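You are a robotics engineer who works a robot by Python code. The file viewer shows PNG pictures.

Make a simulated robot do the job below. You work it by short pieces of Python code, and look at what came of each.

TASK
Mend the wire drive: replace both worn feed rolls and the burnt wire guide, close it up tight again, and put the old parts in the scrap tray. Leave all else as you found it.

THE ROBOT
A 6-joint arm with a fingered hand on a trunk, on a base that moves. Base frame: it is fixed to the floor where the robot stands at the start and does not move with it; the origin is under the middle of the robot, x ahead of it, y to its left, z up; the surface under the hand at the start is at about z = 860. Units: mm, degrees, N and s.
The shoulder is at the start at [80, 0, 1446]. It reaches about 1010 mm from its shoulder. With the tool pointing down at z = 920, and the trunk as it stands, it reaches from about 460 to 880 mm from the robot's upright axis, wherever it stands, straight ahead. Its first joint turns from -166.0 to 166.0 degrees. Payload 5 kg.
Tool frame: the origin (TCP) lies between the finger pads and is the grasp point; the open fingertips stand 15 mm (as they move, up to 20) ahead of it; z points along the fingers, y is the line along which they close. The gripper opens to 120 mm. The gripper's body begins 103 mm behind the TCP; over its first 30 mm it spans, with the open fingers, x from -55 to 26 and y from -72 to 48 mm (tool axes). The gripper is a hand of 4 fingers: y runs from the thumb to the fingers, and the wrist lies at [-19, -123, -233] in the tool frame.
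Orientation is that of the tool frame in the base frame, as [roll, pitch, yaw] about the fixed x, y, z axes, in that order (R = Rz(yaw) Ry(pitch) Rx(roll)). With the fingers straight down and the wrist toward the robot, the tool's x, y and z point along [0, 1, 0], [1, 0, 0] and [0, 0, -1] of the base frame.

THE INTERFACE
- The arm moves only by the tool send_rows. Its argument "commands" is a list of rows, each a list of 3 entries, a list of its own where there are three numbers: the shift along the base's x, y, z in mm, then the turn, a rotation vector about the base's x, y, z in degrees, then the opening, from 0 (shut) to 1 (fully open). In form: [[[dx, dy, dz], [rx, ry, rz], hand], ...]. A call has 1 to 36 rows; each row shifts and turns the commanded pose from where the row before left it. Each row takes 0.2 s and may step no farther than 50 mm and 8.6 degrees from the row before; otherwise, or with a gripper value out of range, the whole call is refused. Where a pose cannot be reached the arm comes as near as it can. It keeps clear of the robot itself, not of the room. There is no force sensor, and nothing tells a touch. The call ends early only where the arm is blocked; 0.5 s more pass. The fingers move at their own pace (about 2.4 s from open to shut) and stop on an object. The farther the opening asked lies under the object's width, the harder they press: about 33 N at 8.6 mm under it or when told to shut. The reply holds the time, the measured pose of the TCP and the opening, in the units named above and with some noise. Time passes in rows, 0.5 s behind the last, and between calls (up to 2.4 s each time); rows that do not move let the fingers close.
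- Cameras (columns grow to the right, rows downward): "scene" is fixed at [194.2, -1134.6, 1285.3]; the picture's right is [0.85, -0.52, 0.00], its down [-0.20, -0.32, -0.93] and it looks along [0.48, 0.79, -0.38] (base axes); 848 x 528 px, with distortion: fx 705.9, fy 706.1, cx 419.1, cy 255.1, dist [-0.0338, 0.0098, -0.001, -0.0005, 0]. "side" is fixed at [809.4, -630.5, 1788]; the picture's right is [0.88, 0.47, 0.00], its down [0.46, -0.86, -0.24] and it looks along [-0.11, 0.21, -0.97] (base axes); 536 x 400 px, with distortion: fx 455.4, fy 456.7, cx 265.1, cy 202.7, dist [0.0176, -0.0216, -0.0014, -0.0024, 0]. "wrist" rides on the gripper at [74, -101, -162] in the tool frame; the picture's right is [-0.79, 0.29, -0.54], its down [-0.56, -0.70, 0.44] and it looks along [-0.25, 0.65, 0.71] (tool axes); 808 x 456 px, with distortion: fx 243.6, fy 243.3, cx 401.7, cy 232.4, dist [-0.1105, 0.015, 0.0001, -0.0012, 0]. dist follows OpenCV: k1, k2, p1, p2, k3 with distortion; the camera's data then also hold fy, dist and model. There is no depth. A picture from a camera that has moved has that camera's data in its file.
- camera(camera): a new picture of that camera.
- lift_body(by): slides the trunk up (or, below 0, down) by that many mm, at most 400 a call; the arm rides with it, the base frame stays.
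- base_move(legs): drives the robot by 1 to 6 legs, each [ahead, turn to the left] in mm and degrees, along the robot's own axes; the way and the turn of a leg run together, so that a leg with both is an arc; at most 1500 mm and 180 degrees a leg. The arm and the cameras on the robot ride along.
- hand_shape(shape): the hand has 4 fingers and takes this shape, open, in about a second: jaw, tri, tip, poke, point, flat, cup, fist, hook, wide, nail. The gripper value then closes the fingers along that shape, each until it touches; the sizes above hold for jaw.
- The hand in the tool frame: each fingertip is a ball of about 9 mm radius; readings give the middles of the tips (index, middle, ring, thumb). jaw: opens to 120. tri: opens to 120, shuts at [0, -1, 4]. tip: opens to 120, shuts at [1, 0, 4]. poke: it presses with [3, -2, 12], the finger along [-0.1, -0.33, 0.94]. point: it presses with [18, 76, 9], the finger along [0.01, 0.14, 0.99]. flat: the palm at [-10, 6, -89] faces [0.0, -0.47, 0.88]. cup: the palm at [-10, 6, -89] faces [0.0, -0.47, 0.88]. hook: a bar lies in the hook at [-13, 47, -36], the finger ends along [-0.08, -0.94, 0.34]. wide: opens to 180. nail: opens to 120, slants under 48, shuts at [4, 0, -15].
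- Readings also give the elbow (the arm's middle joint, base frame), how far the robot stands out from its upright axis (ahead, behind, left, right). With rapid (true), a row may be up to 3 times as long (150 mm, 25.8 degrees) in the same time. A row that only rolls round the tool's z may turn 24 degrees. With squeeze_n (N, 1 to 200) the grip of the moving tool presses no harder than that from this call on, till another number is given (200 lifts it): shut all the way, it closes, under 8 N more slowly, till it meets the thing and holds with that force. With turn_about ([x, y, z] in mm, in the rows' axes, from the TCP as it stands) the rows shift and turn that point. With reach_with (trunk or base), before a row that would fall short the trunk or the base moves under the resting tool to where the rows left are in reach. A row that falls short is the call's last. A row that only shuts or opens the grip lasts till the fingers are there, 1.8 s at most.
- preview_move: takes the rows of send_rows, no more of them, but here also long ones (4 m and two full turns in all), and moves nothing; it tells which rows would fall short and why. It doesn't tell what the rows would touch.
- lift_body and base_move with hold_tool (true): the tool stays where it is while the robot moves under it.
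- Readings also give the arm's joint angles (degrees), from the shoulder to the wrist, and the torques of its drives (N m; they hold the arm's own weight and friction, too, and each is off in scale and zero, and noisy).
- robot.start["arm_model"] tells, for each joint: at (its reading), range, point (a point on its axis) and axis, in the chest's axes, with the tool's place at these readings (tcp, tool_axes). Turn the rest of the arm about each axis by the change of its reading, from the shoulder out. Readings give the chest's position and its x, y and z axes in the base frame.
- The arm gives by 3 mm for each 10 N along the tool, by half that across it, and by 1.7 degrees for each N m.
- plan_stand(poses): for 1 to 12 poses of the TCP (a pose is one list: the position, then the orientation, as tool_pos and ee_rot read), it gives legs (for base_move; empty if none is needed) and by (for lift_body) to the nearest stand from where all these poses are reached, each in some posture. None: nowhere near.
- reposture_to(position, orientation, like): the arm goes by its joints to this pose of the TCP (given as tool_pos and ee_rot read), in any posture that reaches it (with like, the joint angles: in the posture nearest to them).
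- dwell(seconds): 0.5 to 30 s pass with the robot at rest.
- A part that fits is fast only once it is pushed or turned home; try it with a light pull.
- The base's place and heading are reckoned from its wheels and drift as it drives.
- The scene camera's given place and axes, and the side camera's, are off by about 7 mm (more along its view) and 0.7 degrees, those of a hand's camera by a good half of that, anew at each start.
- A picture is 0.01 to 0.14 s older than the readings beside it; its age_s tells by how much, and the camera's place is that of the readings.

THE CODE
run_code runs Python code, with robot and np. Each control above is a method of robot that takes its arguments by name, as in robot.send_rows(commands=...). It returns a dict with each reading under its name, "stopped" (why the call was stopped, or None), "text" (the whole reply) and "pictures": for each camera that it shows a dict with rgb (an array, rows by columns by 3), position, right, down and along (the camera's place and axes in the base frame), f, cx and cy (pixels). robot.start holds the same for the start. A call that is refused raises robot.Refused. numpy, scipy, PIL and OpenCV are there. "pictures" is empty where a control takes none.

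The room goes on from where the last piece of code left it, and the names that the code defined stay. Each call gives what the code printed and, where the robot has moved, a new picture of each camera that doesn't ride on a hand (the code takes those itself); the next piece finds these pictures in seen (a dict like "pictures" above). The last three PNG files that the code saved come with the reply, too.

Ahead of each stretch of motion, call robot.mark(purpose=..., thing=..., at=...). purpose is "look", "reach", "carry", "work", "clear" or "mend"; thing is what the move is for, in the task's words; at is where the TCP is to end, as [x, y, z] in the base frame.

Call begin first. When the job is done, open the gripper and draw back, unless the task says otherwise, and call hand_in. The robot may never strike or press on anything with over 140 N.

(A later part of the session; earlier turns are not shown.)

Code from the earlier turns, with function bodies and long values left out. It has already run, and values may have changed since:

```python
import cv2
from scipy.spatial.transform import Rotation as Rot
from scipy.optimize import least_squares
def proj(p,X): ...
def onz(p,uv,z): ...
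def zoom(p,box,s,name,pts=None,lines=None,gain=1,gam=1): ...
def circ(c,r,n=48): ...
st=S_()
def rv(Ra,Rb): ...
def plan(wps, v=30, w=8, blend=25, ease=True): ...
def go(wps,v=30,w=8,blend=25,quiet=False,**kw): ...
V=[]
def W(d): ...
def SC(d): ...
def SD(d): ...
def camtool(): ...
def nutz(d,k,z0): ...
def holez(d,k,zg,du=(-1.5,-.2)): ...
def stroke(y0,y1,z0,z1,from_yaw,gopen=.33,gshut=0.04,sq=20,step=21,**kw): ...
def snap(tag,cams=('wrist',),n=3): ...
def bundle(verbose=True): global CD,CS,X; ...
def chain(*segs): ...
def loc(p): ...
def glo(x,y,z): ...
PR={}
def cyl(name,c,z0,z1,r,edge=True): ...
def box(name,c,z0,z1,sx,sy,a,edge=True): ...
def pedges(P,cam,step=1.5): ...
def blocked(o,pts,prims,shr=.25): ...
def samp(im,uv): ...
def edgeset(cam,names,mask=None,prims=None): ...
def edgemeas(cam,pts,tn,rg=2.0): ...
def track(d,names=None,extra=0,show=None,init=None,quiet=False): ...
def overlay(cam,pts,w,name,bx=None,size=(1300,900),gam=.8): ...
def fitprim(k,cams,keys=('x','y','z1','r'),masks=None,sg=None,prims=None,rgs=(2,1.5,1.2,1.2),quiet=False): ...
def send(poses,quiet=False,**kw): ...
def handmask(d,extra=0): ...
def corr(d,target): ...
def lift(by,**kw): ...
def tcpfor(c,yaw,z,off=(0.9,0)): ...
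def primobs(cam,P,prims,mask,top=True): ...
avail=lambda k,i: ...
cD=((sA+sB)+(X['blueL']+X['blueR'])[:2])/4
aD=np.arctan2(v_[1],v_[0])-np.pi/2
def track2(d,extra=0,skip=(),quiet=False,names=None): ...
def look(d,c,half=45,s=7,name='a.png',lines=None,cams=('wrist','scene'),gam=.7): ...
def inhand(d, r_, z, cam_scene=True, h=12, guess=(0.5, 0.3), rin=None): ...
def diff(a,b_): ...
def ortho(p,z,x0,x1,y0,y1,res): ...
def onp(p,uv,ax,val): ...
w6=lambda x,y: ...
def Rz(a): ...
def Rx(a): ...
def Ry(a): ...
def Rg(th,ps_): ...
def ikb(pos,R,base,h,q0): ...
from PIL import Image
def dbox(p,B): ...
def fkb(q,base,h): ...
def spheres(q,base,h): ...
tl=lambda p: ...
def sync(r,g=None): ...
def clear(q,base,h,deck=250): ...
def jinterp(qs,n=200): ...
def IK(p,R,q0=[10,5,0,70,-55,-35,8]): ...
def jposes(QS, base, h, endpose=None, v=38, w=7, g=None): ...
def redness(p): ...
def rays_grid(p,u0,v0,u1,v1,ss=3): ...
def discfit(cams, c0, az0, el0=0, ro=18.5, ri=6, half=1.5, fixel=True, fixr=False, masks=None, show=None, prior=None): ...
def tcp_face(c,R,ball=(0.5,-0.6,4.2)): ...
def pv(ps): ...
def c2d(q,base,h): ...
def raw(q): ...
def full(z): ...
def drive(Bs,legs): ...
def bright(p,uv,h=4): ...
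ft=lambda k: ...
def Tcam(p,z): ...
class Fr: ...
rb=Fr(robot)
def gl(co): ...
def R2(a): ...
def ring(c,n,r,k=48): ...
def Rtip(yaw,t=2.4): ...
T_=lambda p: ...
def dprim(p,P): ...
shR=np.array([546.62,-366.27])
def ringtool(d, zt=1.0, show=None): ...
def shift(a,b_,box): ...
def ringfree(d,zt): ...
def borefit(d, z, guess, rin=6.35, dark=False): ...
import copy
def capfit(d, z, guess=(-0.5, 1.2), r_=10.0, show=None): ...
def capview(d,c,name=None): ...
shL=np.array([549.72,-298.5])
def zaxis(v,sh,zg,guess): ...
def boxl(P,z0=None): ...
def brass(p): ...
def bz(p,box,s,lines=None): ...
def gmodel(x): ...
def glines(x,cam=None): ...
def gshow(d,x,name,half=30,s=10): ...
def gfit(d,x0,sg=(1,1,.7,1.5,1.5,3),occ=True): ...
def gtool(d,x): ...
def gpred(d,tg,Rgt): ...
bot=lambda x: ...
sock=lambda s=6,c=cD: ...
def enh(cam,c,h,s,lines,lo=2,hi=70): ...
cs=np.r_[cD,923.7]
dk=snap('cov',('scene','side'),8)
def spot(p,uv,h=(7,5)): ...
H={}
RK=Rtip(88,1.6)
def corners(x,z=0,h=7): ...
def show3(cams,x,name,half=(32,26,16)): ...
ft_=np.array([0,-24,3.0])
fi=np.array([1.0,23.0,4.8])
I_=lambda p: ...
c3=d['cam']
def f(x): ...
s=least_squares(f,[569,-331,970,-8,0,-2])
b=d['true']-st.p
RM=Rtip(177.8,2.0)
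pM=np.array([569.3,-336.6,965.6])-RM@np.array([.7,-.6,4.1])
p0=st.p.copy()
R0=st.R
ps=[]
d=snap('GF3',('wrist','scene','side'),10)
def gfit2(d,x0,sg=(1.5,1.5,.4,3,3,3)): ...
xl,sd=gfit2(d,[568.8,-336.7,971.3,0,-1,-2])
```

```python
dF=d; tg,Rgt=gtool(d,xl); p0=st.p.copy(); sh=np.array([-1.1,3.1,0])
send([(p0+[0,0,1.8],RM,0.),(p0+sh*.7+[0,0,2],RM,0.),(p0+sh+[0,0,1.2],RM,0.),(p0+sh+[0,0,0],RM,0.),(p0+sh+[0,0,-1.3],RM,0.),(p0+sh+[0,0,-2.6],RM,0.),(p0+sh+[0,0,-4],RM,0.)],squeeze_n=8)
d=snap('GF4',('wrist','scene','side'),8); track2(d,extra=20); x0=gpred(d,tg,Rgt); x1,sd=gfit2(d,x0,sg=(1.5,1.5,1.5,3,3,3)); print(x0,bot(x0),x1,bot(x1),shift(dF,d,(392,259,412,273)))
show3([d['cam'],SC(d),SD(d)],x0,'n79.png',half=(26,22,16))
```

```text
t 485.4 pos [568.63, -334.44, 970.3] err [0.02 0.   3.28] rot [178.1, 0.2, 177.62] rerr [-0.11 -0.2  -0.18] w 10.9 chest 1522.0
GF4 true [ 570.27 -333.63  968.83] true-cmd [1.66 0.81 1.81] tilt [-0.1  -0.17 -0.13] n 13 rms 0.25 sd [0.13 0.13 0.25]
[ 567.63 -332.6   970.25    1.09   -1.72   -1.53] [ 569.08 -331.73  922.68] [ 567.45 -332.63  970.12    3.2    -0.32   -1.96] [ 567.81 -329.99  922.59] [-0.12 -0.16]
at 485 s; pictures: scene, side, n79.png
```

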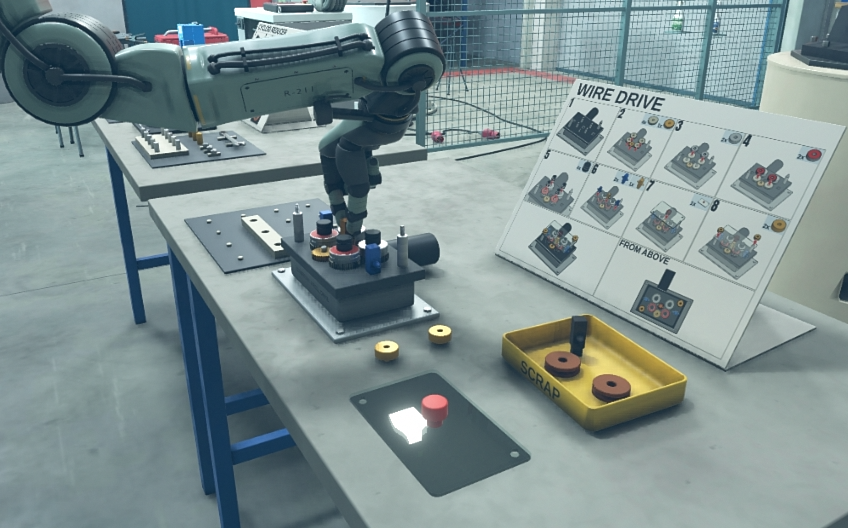

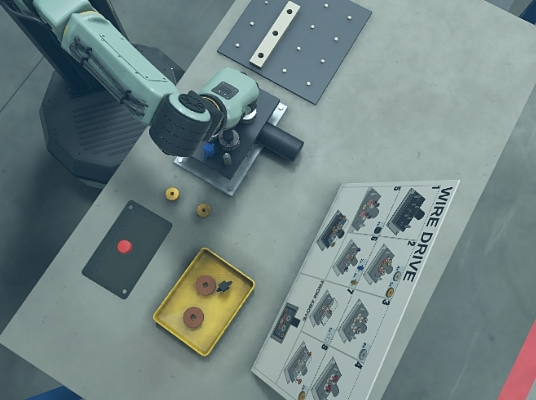

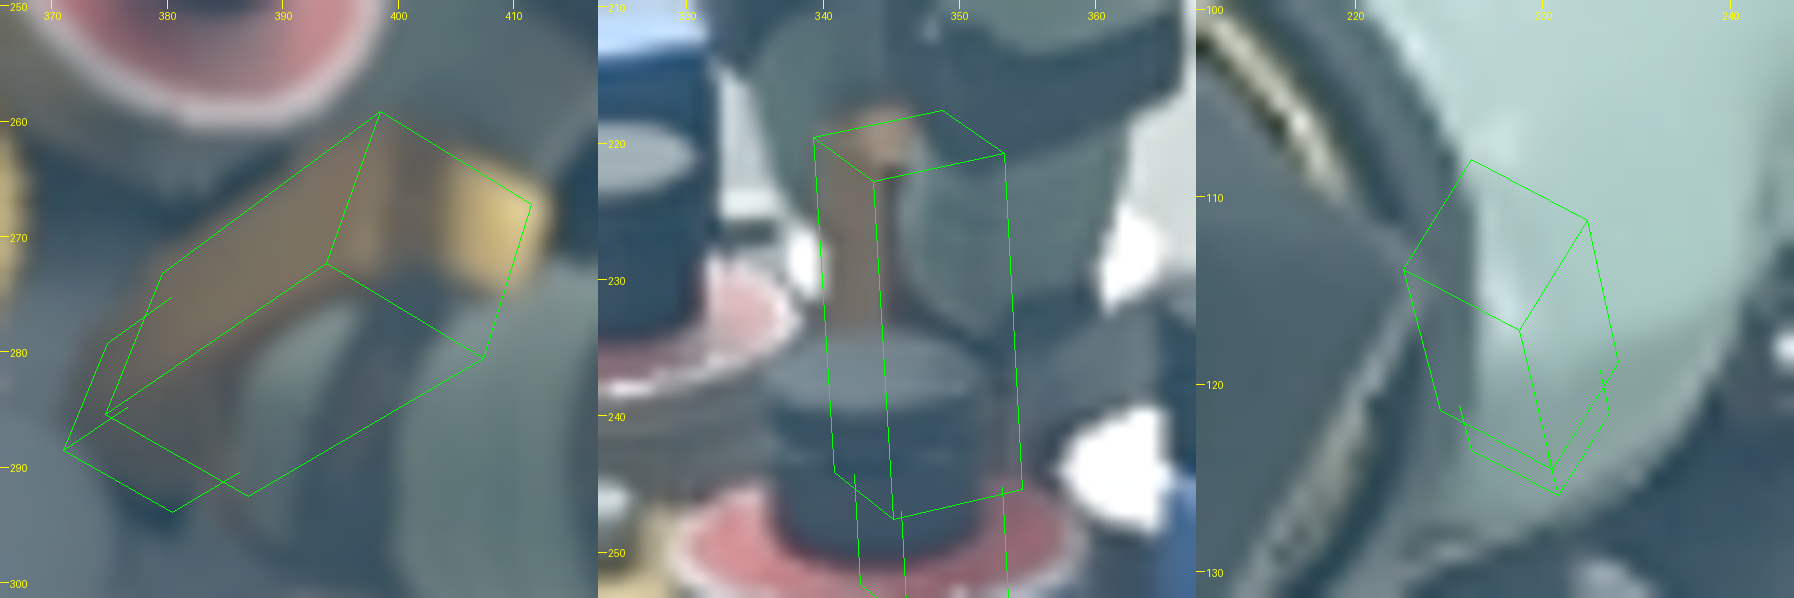

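```python
d=snap('GF5',('wrist','scene'),14); track2(d,extra=20)
x1,sd=gfit2(d,[567.6,-332.7,971.2,3,-.3,-2]); print(x1,sd,bot(x1))
Image.fromarray(np.hstack([enh(d['cam'],cs,14,20,[sock(6.3)],hi=75),enh(d['cam'],cs,14,20,[],hi=75),enh(d['cam'],cs,14,20,glines(x1,d['cam']),hi=75)])).save('n80.png')
Image.fromarray(np.hstack([bz(d['cam'],(364,250,420,302),12,glines(x1,d['cam'])),bz(dF['cam'],(364,250,420,302),12,glines(xl,dF['cam']))])).save('n81.png')
print(st.last['fingertips'])
```

```text
GF5 true [ 570.26 -333.63  968.81] true-cmd [1.65 0.81 1.79] tilt [-0.1  -0.17 -0.12] n 13 rms 0.26 sd [0.13 0.13 0.25]
[ 568.01 -332.09  971.27    1.36    0.71    2.55] [0.35 0.38 0.39 0.47 0.51 1.9 ] [ 567.37 -330.98  923.69]
[[1.8, 14.8, 3.8], [-11.0, -3.1, -69.3], [-33.0, -6.0, -77.1], [-0.2, -14.1, 3.5]]
at 485 s; pictures: n80.png, n81.png
```

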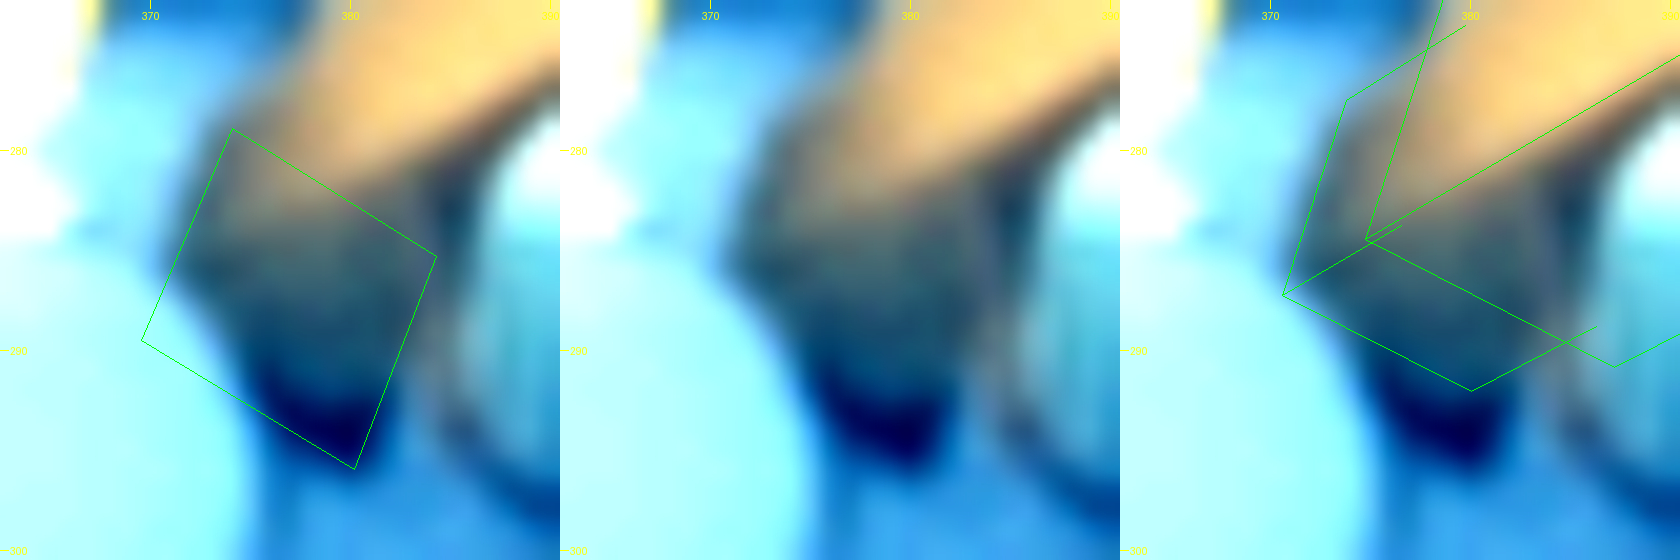

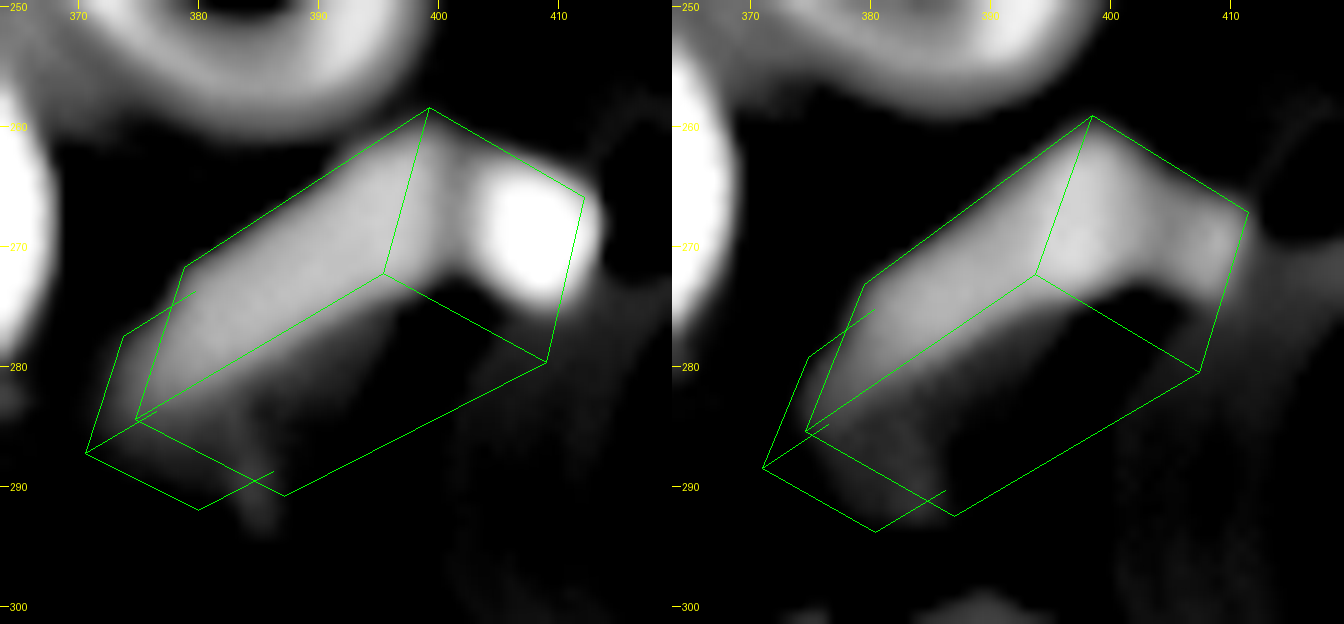

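```python
dF=d; tg,Rgt=gtool(d,x1); p0=st.p.copy(); RM=Rtip(174.5,2.0); sh=np.array([1.4,-2.3,0])
send([(p0+[0,0,4],RM,0.),(p0+sh+[0,0,4.6],RM,0.)],squeeze_n=8)
d=snap('GF6',('wrist','scene'),12); track2(d,extra=20); x0=gpred(d,tg,Rgt); x0[2]-=1.0; x1,sd=gfit2(d,x0); print(x0,bot(x0),'\n',x1,bot(x1))
Image.fromarray(np.hstack([enh(d['cam'],cs,14,20,[sock(6.3)],hi=75),enh(d['cam'],cs,14,20,[],hi=75),enh(d['cam'],cs,14,20,glines(x1,d['cam']),hi=75)])).save('n82.png')
Image.fromarray(np.hstack([bz(d['cam'],(364,250,420,302),12,glines(x1,d['cam'])),np.array(zoom(SC(d),(322,205,374,257),12,None,lines=[proj(SC(d),l) for l in glines(x1,SC(d))],gam=.7))])).save('n83.png')
```

```text
t 486.2 pos [569.19, -336.45, 970.5] err [-0.82  0.29 -1.12] rot [178.1, 0.2, 174.62] rerr [-0.12 -0.19  0.12] w 11.0 chest 1521.9
GF6 true [ 570.71 -335.77  970.2 ] true-cmd [ 0.7   0.98 -1.42] tilt [-0.06 -0.15  0.19] n 17 rms 0.26 sd [0.13 0.13 0.25]
[ 568.54 -334.11  971.67    1.41    0.72   -0.44] [ 567.95 -332.94  924.08] 
 [ 568.27 -333.67  971.7    -0.43   -1.      0.55] [ 569.1  -334.02  924.11]
at 486 s; pictures: scene, side, n82.png, n83.png
```

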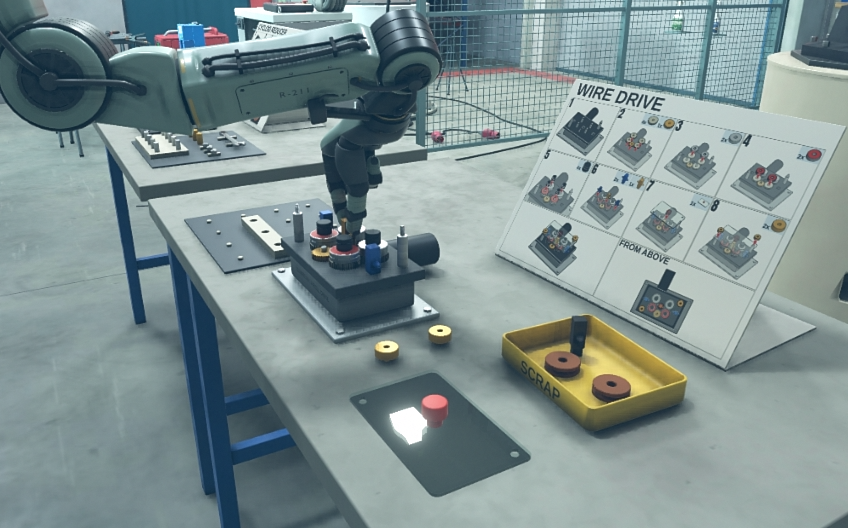

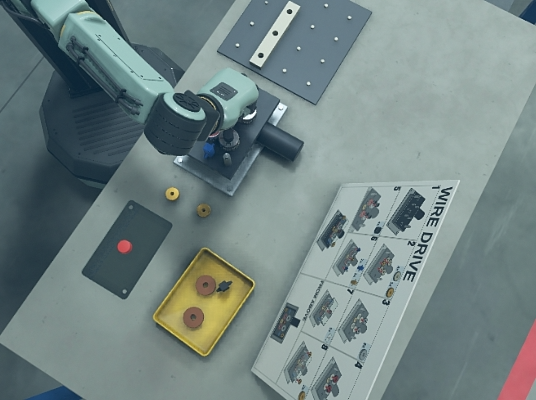

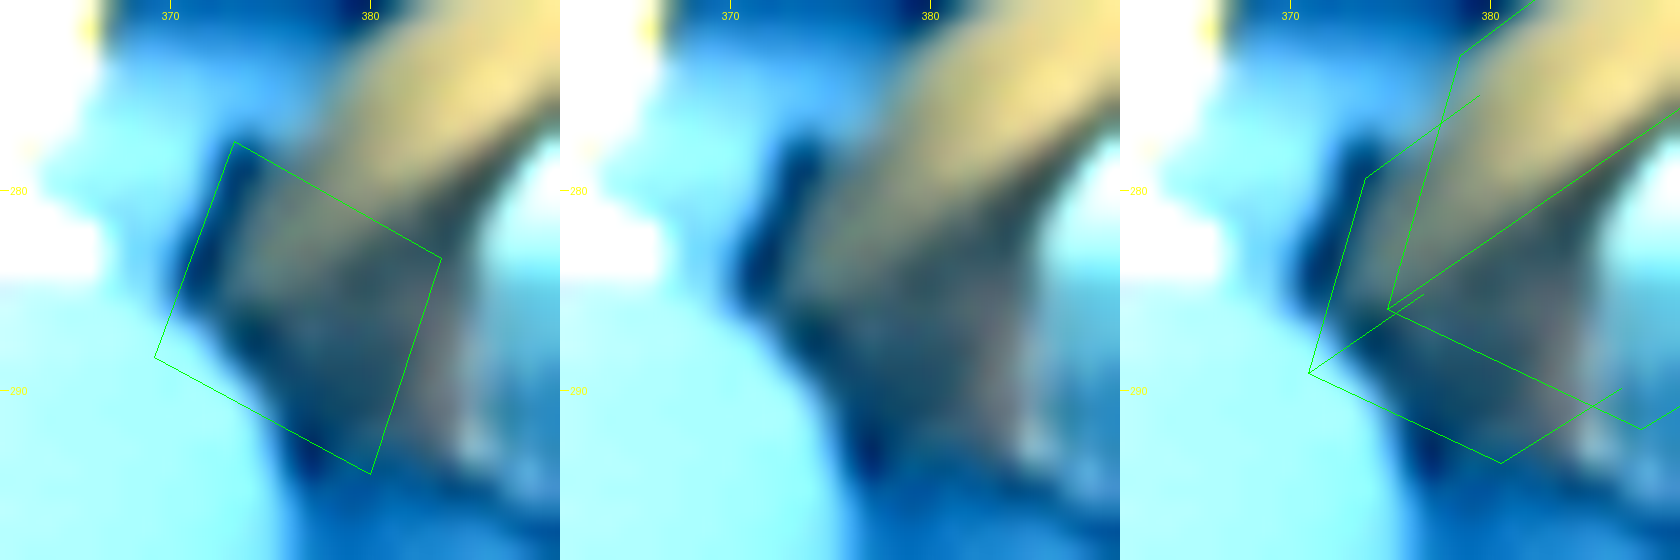

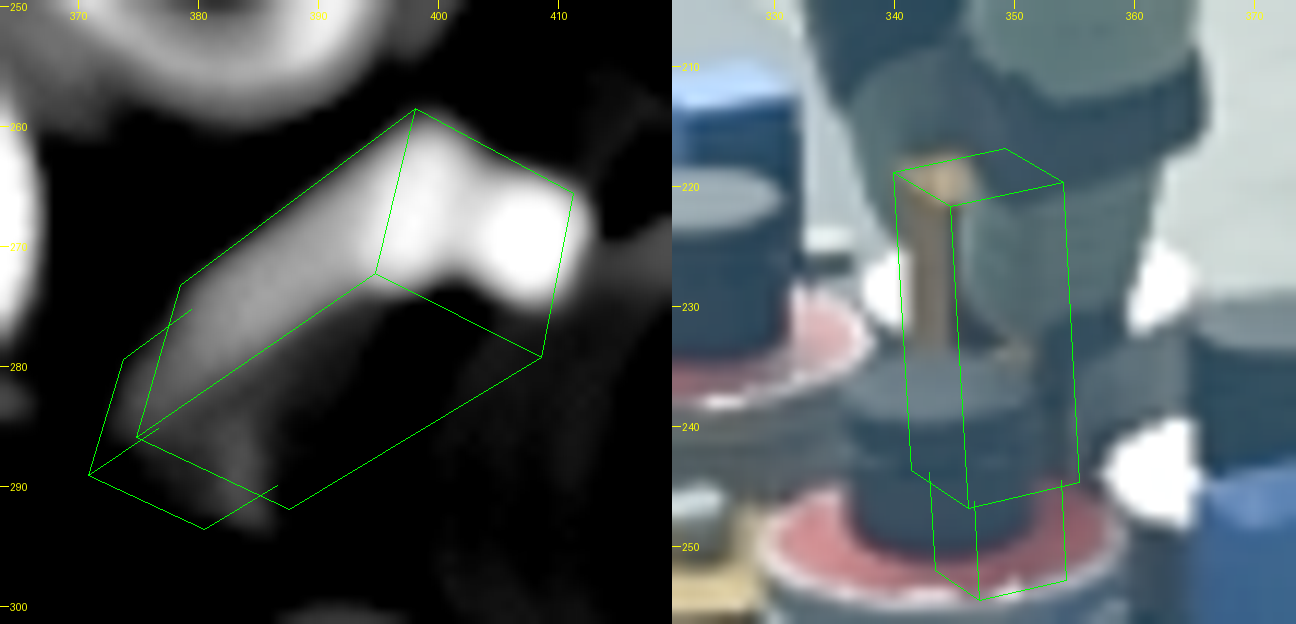

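```python
dF=d; tg,Rgt=gtool(d,x1); p0=st.p+[-1.2,.4,0]; RM=Rtip(173,2.0)
send([(p0+[0,0,z],RM,0.) for z in (.3,-.8,-1.9,-3,-4.2)])
d=snap('GF7',('wrist','scene'),8); track2(d,extra=20); x0=gpred(d,tg,Rgt); print(x0,bot(x0))
Image.fromarray(np.hstack([enh(d['cam'],cs,14,20,[sock(6.3)],hi=75),np.array(zoom(SC(d),(322,205,378,261),10,None,lines=[proj(SC(d),l) for l in glines(x0,SC(d))],gam=.7))])).save('n84.png')
```

```text
t 487.3 pos [568.6, -336.04, 967.4] err [-0.21  0.3  -0.02] rot [178.0, 0.3, 173.12] rerr [-0.04 -0.3   0.12] w 11.0 chest 1521.9
GF7 true [ 569.42 -335.19  966.95] true-cmd [ 0.61  1.15 -0.46] tilt [-0.04 -0.25  0.21] n 18 rms 0.26 sd [0.13 0.12 0.23]
[ 567.03 -333.03  968.46   -0.4    -1.09   -0.92] [ 567.93 -333.38  920.87]
at 487 s; pictures: scene, side, n84.png
```

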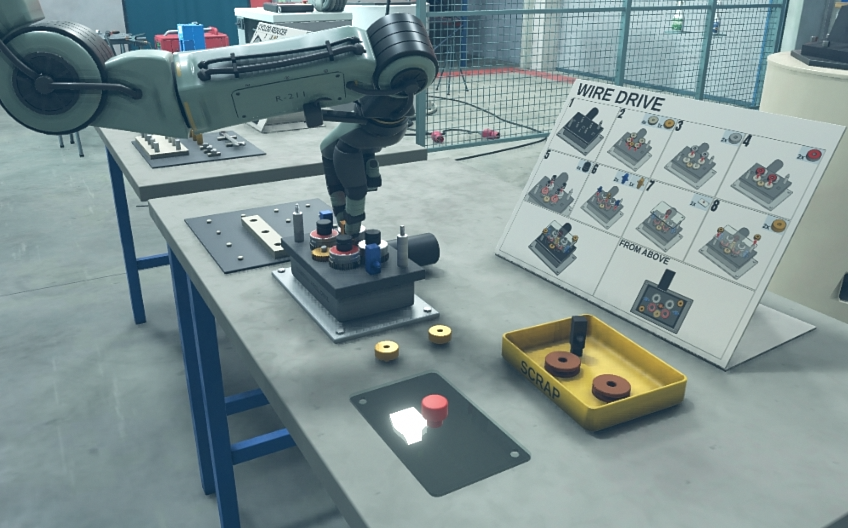

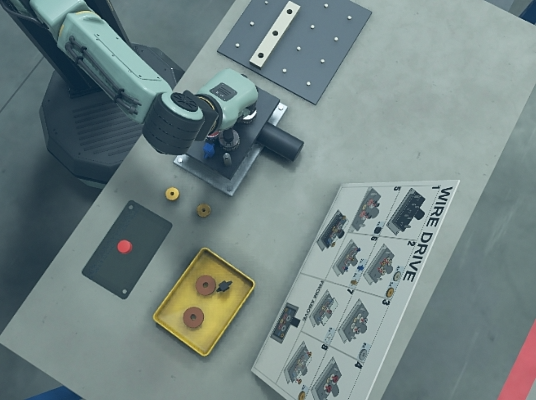

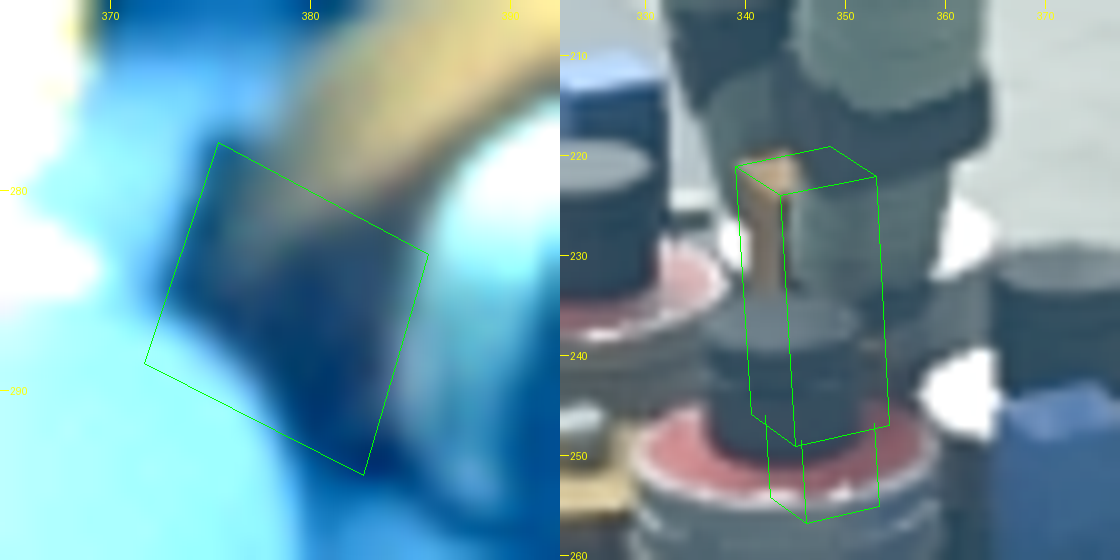

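```python
p0=st.p+[.9,0,0]
send([(p0+[0,0,-z],RM,0.) for z in (2.5,5.5,8,9.3)],quiet=True)
d=snap('GF8',('wrist','scene'),4); track2(d,extra=20); x0=gpred(d,tg,Rgt); print(x0)
if x0[2]<961:
    send([(p0+[0,0,-z],RM,0.) for z in (9.5,10,13,16.5,18.5,14,9.3)],squeeze_n=18,quiet=True)
    send([(st.p,RM,.19)]); print(st.last['fingertips'])
    d=snap('GF9',('wrist','scene'),6); track2(d,extra=20)
    show3([d['cam'],SC(d)],np.r_[cD,960,0,0,-2.6],'n85.png',half=(26,22))
```

```text
GF8 true [ 570.02 -335.04  957.91] true-cmd [ 0.31  1.3  -0.21] tilt [-0.03 -0.23  0.2 ] n 17 rms 0.31 sd [0.12 0.13 0.23]
[ 567.63 -332.88  959.41   -0.4    -1.08   -0.94]
t 491.6 pos [569.23, -334.55, 958.6] err [-0.48  1.79  0.48] rot [178.0, 0.3, 173.12] rerr [-0.04 -0.3   0.12] w 25.3 chest 1521.1
[[0.9, 19.4, 5.2], [-10.4, -4.0, -59.8], [-32.4, -7.8, -65.4], [1.1, -20.2, 2.1]]
GF9 true [ 570.22 -333.47  957.84] true-cmd [ 0.51  2.87 -0.27] tilt [-0.02 -0.21  0.24] n 17 rms 0.24 sd [0.13 0.13 0.22]
at 492 s; pictures: scene, side, n85.png
```

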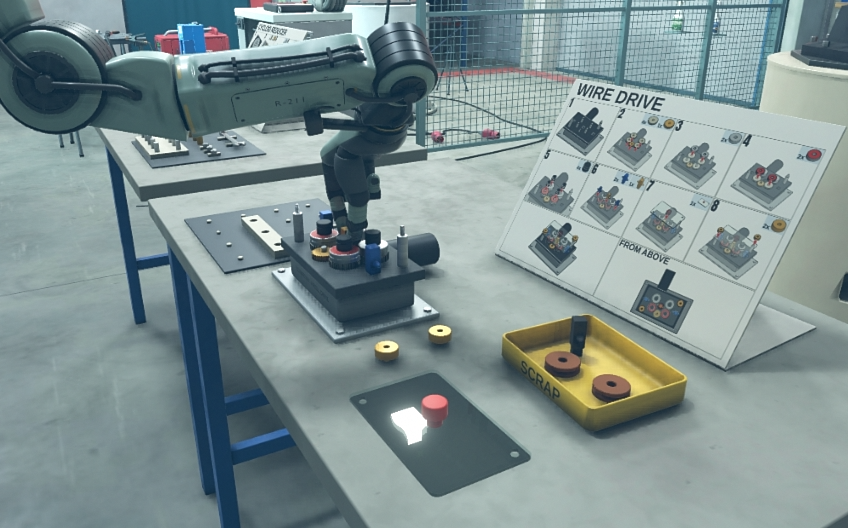

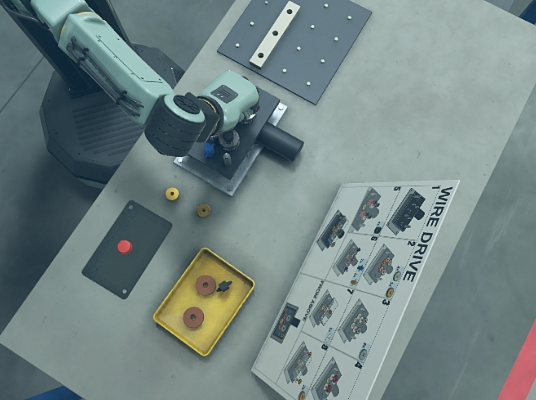

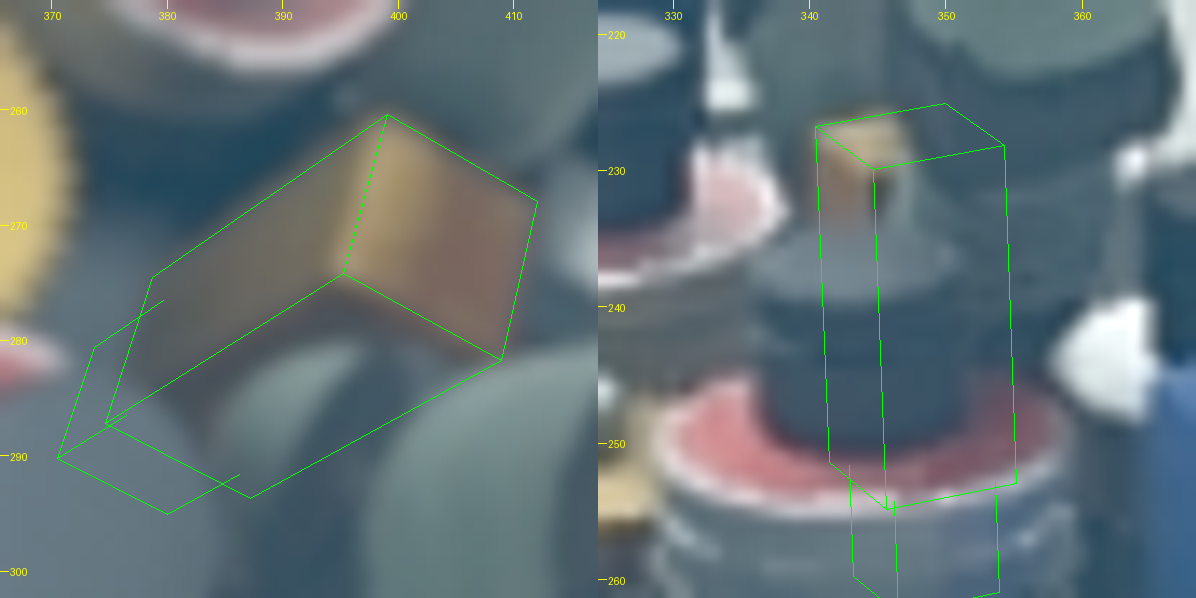

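```python
box('guide',cD,923.7,960,14,14,aD); b=np.array([.5,1.0,-.7]); p0=st.p.copy()
rb.mark('clear','new wire guide',p0+[0,0,26])
send([(p0+[0,1,4],RM,.19),(p0+[0,1,14],RM,.19),(p0+[0,1,24],RM,.17)],quiet=True,squeeze_n=10)
d=snap('GF10',('wrist','scene'),4); track2(d); tmp=copy.deepcopy(PR); xg_=fitprim('guide',[d['cam'],SC(d)],keys=('x','y','z1','a'),masks=[handmask(d),None],prims=tmp)
look(d,np.r_[cD,950],40,7,'n86.png',lines=boxl(PR['guide'])[:1]);
assert abs(xg_[2]-960)<1 and np.linalg.norm(xg_[:2]-cD)<1.5
cp=lambda sh,z:np.r_[sh,z]-RM@np.array([1.2,-1.1,0])-b
rb.mark('work','left roll cap',cp(shL,975))
ps=plan([(cp(shL,982),RM,0.)],v=12); ps=[(p,R,0.) for p,R,g in ps]
send(ps+[(cp(shL,z),RM,0.) for z in (978,974,969,965,963.5)],quiet=True)
d=snap('PL',('wrist','scene'),4); track2(d); print(st.last['fingertips'])
look(d,np.r_[shL,962],35,8,'n87.png',lines=[circ(np.r_[shL,962],10)]);
```

```text
GF10 true [ 570.34 -334.3   980.37] true-cmd [ 0.63  1.05 -1.75] tilt [-0.11 -0.2   0.21] n 17 rms 0.24 sd [0.14 0.13 0.26]
guide {'x': 567.99, 'y': -333.39, 'z1': 959.78, 'a': -1.51} d [-0.49  0.03 -0.22  1.1 ] n [20, 43]
PL true [ 550.93 -299.33  976.15] true-cmd [ 0.38 -0.78 11.91] tilt [-0.55 -0.48  0.17] n 16 rms 0.26 sd [0.13 0.09 0.2 ]
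[[2.9, 7.9, 5.0], [-10.9, -2.1, -70.3], [-32.7, -5.2, -76.9], [0.6, -5.3, 2.6]]
at 495 s; pictures: scene, side, n86.png, n87.png
```

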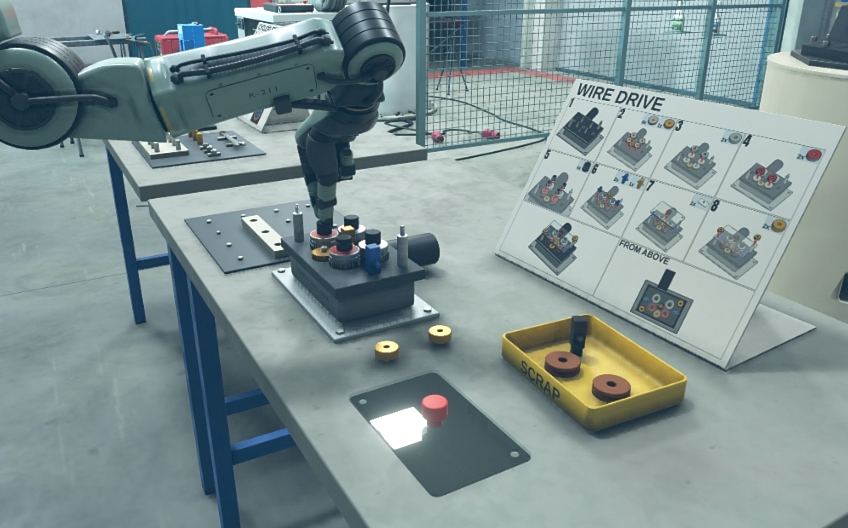

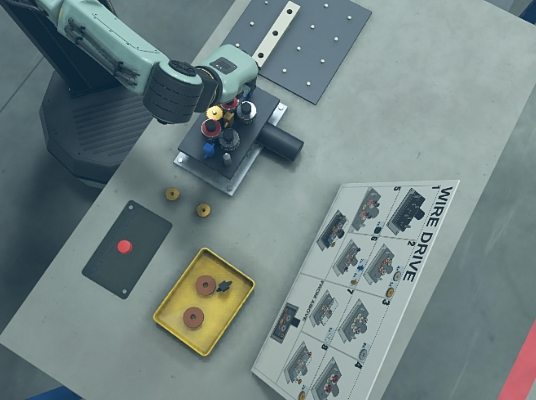

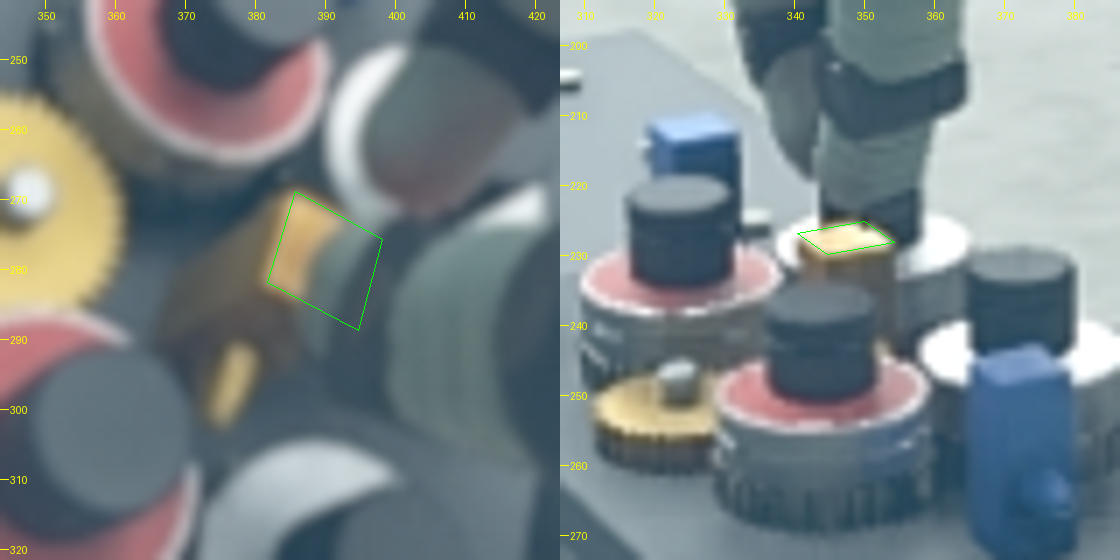

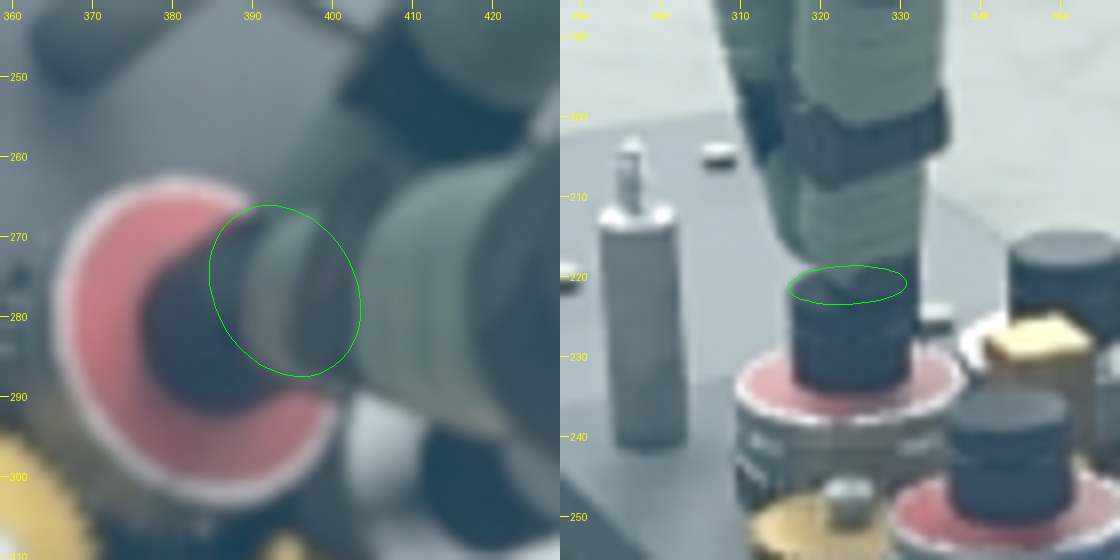

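```python
rb.mark('work','right roll cap',cp(shR,975))
ps=[(cp(shL,z),RM,0.) for z in (970,980)]
sv=st.p; st.p=ps[-1][0]; ps+=plan([(cp(shL+[0,-8],987),RM,0.),(cp(shR+[0,6],987),RM,0.),(cp(shR,981),RM,0.)],v=20,blend=5); st.p=sv
send(ps+[(cp(shR,z),RM,0.) for z in (977,973,969,966,966)],quiet=True); print(st.last['tool_pos'],st.p)
rb.mark('clear','right roll cap',[540,-385,1015])
go([(cp(shR,995),RM,0.),((541,-385,1016),Rtip(163,2),.2)],v=18,blend=8)
d=snap('PR',('wrist','scene','side'),6); track2(d); tmp=copy.deepcopy(PR)
for k in ('capR','capL','capFR','capFL'): fitprim(k,[d['cam'],SC(d)],keys=('z',),prims=tmp,masks=[handmask(d),None])
fitprim('guide',[d['cam'],SC(d)],keys=('x','y','z1','a'),masks=[handmask(d),None],prims=tmp)
look(d,np.r_[cD,950],55,6,'n88.png',lines=boxl(PR['guide'])[:1]);
```

```text
[546.48, -368.73, 973.7] [ 547.45 -366.33  966.74]
t 499.6 pos [538.75, -385.88, 1014.3] err [-2.25 -0.88 -1.7 ] rot [178.0, 0.0, 162.62] rerr [ 0.   -0.   -0.38] w 17.5 chest 1521.1
PR true [ 540.73 -384.84 1014.88] true-cmd [-0.27  0.16 -1.12] tilt [-0.07  0.06 -0.27] n 14 rms 0.13 sd [0.23 0.28 0.39]
capR {'z': 961.81} d [-0.09] n [35, 52]
capL {'z': 961.95} d [0.45] n [51, 55]
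capFR {'z': 962.03} d [-0.07] n [53]
capFL {'z': 961.29} d [-0.8] n [49]
guide {'x': 568.23, 'y': -333.26, 'z1': 959.79, 'a': -2.13} d [-0.25  0.16 -0.21  0.48] n [24, 43]
at 500 s; pictures: scene, side, n88.png
```

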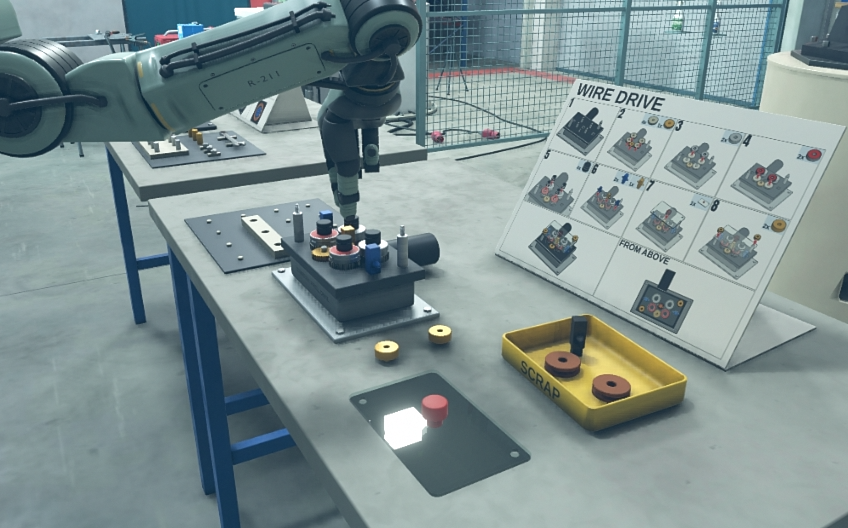

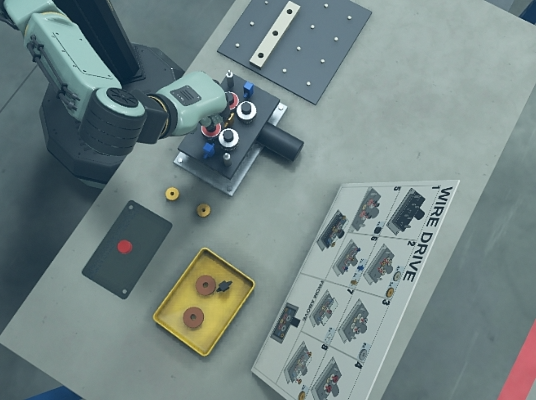

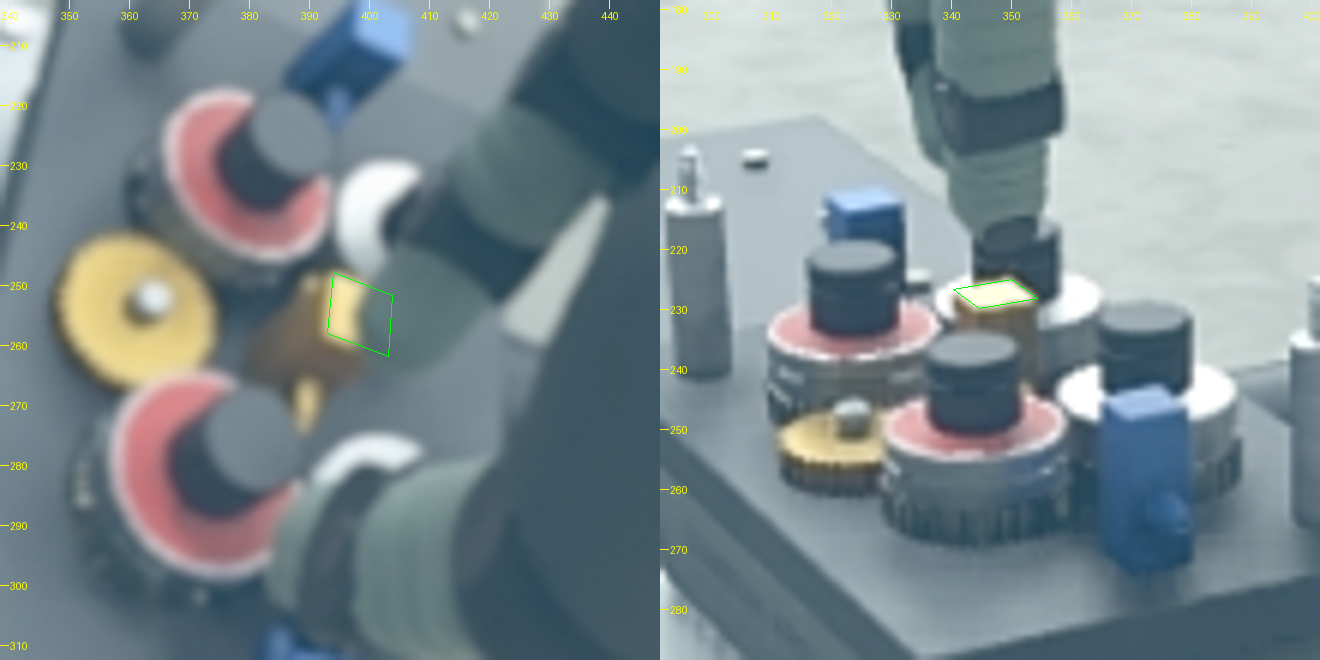

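```python
G={v['tag']:v for v in V}; ka=G['KA0']
def knobfit(d,z,guess,r_=12.2):
    ct=dict(camtool(),rgb=d['wrist']['rgb']); f=np.array(d['r']['fingertips'],float); uv=proj(ct,f)
    a_=ct['rgb'].astype(float); ct2=dict(ct,rgb=np.repeat(np.clip(a_[:,:,0]*2-a_[:,:,1],0,255)[:,:,None],3,2).astype(np.uint8))
    m=np.zeros((456,808),np.uint8)
    cv2.fillPoly(m,[np.array([uv[3]+[-11,-8],uv[3]+[-3,-14],uv[3]+[10,-15],uv[3]+[24,-19],(424,272),(426,250),(470,240),(470,340),uv[3]+[-11,25]],np.int32)],1)
    c=np.array([guess[0],guess[1],z]); a=np.linspace(0,2*np.pi,72,endpoint=False); e=np.c_[np.cos(a),np.sin(a),0*a]; tn=np.c_[-np.sin(a),np.cos(a),0*a]
    for rg in (2.5,1.8,1.2):
        P_=c+r_*e; u=proj(ct,P_).round().astype(int); ok=m[u[:,1],u[:,0]]==0
        q,n,w=edgemeas(ct2,P_[ok],tn[ok],rg)
        s=least_squares(lambda x:np.r_[((proj(ct,np.r_[x[:2],z]+x[2]*e[ok])-q)*n).sum(1)*w,(x[2]-r_)*2],np.r_[c[:2],r_],loss='soft_l1',f_scale=.3); c[:2]=s.x[:2]
    return c,s.x[2]
k0=knobfit(ka,ka['true'][2]-889.1,(-2,-1))[0]; print(k0,ka['cmd'],ka['true'])
pk2=ka['cmd']+RK@(k0-[-.2,.8,-4.2]); print(pk2)
r=rb.hand_shape(shape='tri'); st.last=r; st.g=1.
rb.mark('reach','cover knob',pk2)
ps=plan([((528,-500,1010),Rtip(122,1.6),None),((505,-622,960),Rtip(92,1.6),None),(pk2+[0,0,32],RK,None),(pk2,RK,None)],v=30,w=8,blend=20); ps=[(p,R,max(.33,1-.085*(i+1))) for i,(p,R,g) in enumerate(ps)]
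send(ps)
d=snap('KA1',('wrist','scene','side'),6); track2(d); k1,rk=knobfit(d,d['true'][2]-889.1,(-.2,.8)); print(k1,rk)
zoom(d['cam'],(250,170,480,390),4.5,'n89.png',gam=.7,lines=[proj(d['cam'],circ(H['A'],4)),proj(d['cam'],circ(d['true']+d['trueR']@k1,rk))])
```

```text
[-2.86 -0.04 -4.45] [ 500.33 -649.68  886.28] [ 500.76 -648.38  884.65]
[ 499.39 -652.31  886.5 ]
t 504.1 pos [498.38, -653.57, 885.5] err [-1.01 -1.26 -1.  ] rot [178.5, -0.2, 87.92] rerr [ 0.2   0.09 -0.08] w 39.7 chest 1521.1
few features 0
[ 1.18  2.1  -3.58] 12.561235824201777
at 504 s; pictures: scene, side, n89.png
```

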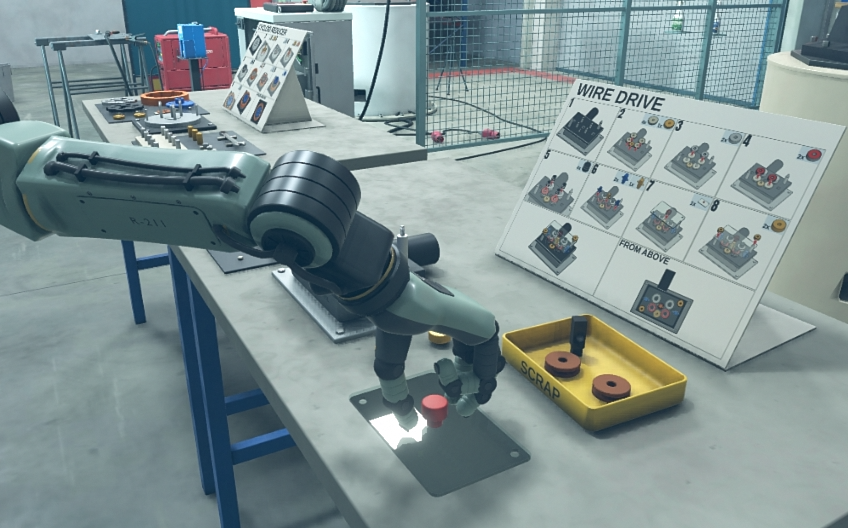

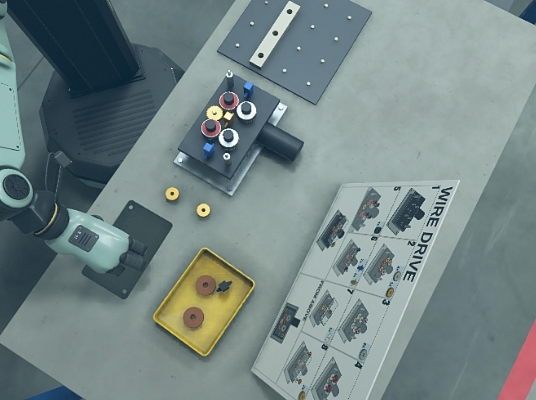

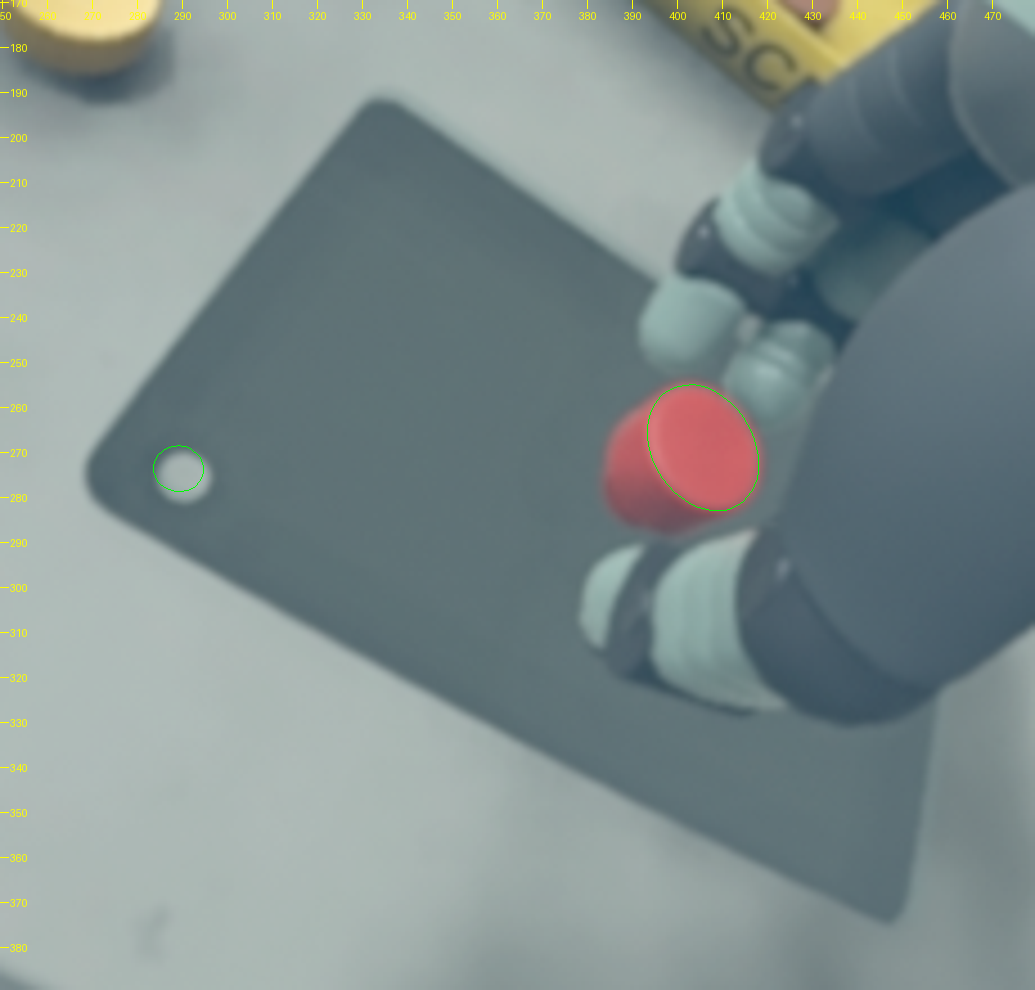

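```python
p1=st.p+RK@np.array([1.2,1.1,.5])
send([(p1,RK,.28),(p1,RK,0.)],squeeze_n=25)
d=snap('KA2',('wrist','scene','side'),8); track2(d); print(st.last['fingertips']); dKA=d
# cover outline on the table: fit pose and size in the hand picture, with the camera's height free
def cov_edges(hx,hy,rc=7):
    P_=[];T_=[]
    for t in np.linspace(-1,1,25):
        for s_ in (1,-1):
            P_+= [(s_*hx,t*(hy-rc),0),(t*(hx-rc),s_*hy,0)]; T_+=[(0,1,0),(1,0,0)]
    return np.array(P_,float),np.array(T_,float)
def covfit(cam,x0,mask,free,hs=(52.,84.),rgs=(2.5,1.5,1.2)):
    x=np.r_[x0,hs].astype(float); x0=x.copy()
    pose=lambda x:(x[:3],Rz(x[5])@Rx(x[3])@Ry(x[4]))
    for rg in rgs:
        o,R=pose(x); P_,T_=cov_edges(*x[6:]); u=proj(cam,o+P_@R.T).round().astype(int); h_,w_=cam['rgb'].shape[:2]
        ok=(u[:,0]>4)&(u[:,0]<w_-5)&(u[:,1]>4)&(u[:,1]<h_-5); ok[ok]&=mask[u[ok,1],u[ok,0]]==0
        q,n,w=edgemeas(cam,(o+P_@R.T)[ok],(T_@R.T)[ok],rg)
        def f(z):
            o,R=pose(z); e=((proj(cam,o+cov_edges(*z[6:])[0][ok]@R.T)-q)*n).sum(1); return np.r_[e*w/.3,(z-x0)/free]
        s=least_squares(f,x,loss='soft_l1'); x=s.x
    return x,np.sqrt(np.diag(np.linalg.inv(s.jac.T@s.jac))),int(w.sum())
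xs,sd,n_=covfit(SD(dk),[501.2,-649.3,860.7,0,0,-2.2],np.zeros((400,536),np.uint8),[3,3,.01,.01,.01,2,4,4]); print('side',xs,n_); hs=xs[6:]
xw,sd,n_=covfit(d['cam'],[500.3,-650.3,860.7,0,0,-2.2],handmask(d,18),[3,3,2,.02,.02,2,.15,.15],hs=hs); print('wrist',xw,sd,n_)
a,_=spot(d['cam'],proj(d['cam'],xw[:3]+Rz(xw[5])@[-42.9,74.4,0])[0],(9,9)); hA=onz(d['cam'],a,xw[2]); print('hole A',Rz(xw[5]).T@(hA-xw[:3]))
kk=knobfit(d,d['true'][2]-xw[2]-28.4,(0,1))[0]; print('knob',kk,Rz(xw[5]).T@(d['true']+d['trueR']@kk-xw[:3]))
```

```text
t 505.5 pos [497.62, -651.45, 884.9] err [-2.93 -0.3  -1.13] rot [178.5, -0.1, 87.92] rerr [ 0.1   0.1  -0.08] w 17.6 chest 1521.1
few features 0
[[11.4, 15.9, 4.7], [-11.0, 16.7, 4.8], [-32.7, -8.1, -65.8], [-0.2, -19.9, 2.7]]
side [ 501.34 -647.61  860.7     0.      0.     -2.11   54.19   87.51] 75
wrist [ 496.41 -649.38  867.63   -0.     -0.     -2.21   54.24   87.51] [0.43 0.22 0.73 0.02 0.02 0.18 0.16 0.15] 22
hole A [-42.13  72.65   0.  ]
knob [ -1.3   -0.37 -10.91] [ 2.12 -2.76 28.38]
at 505 s; pictures: scene, side
```

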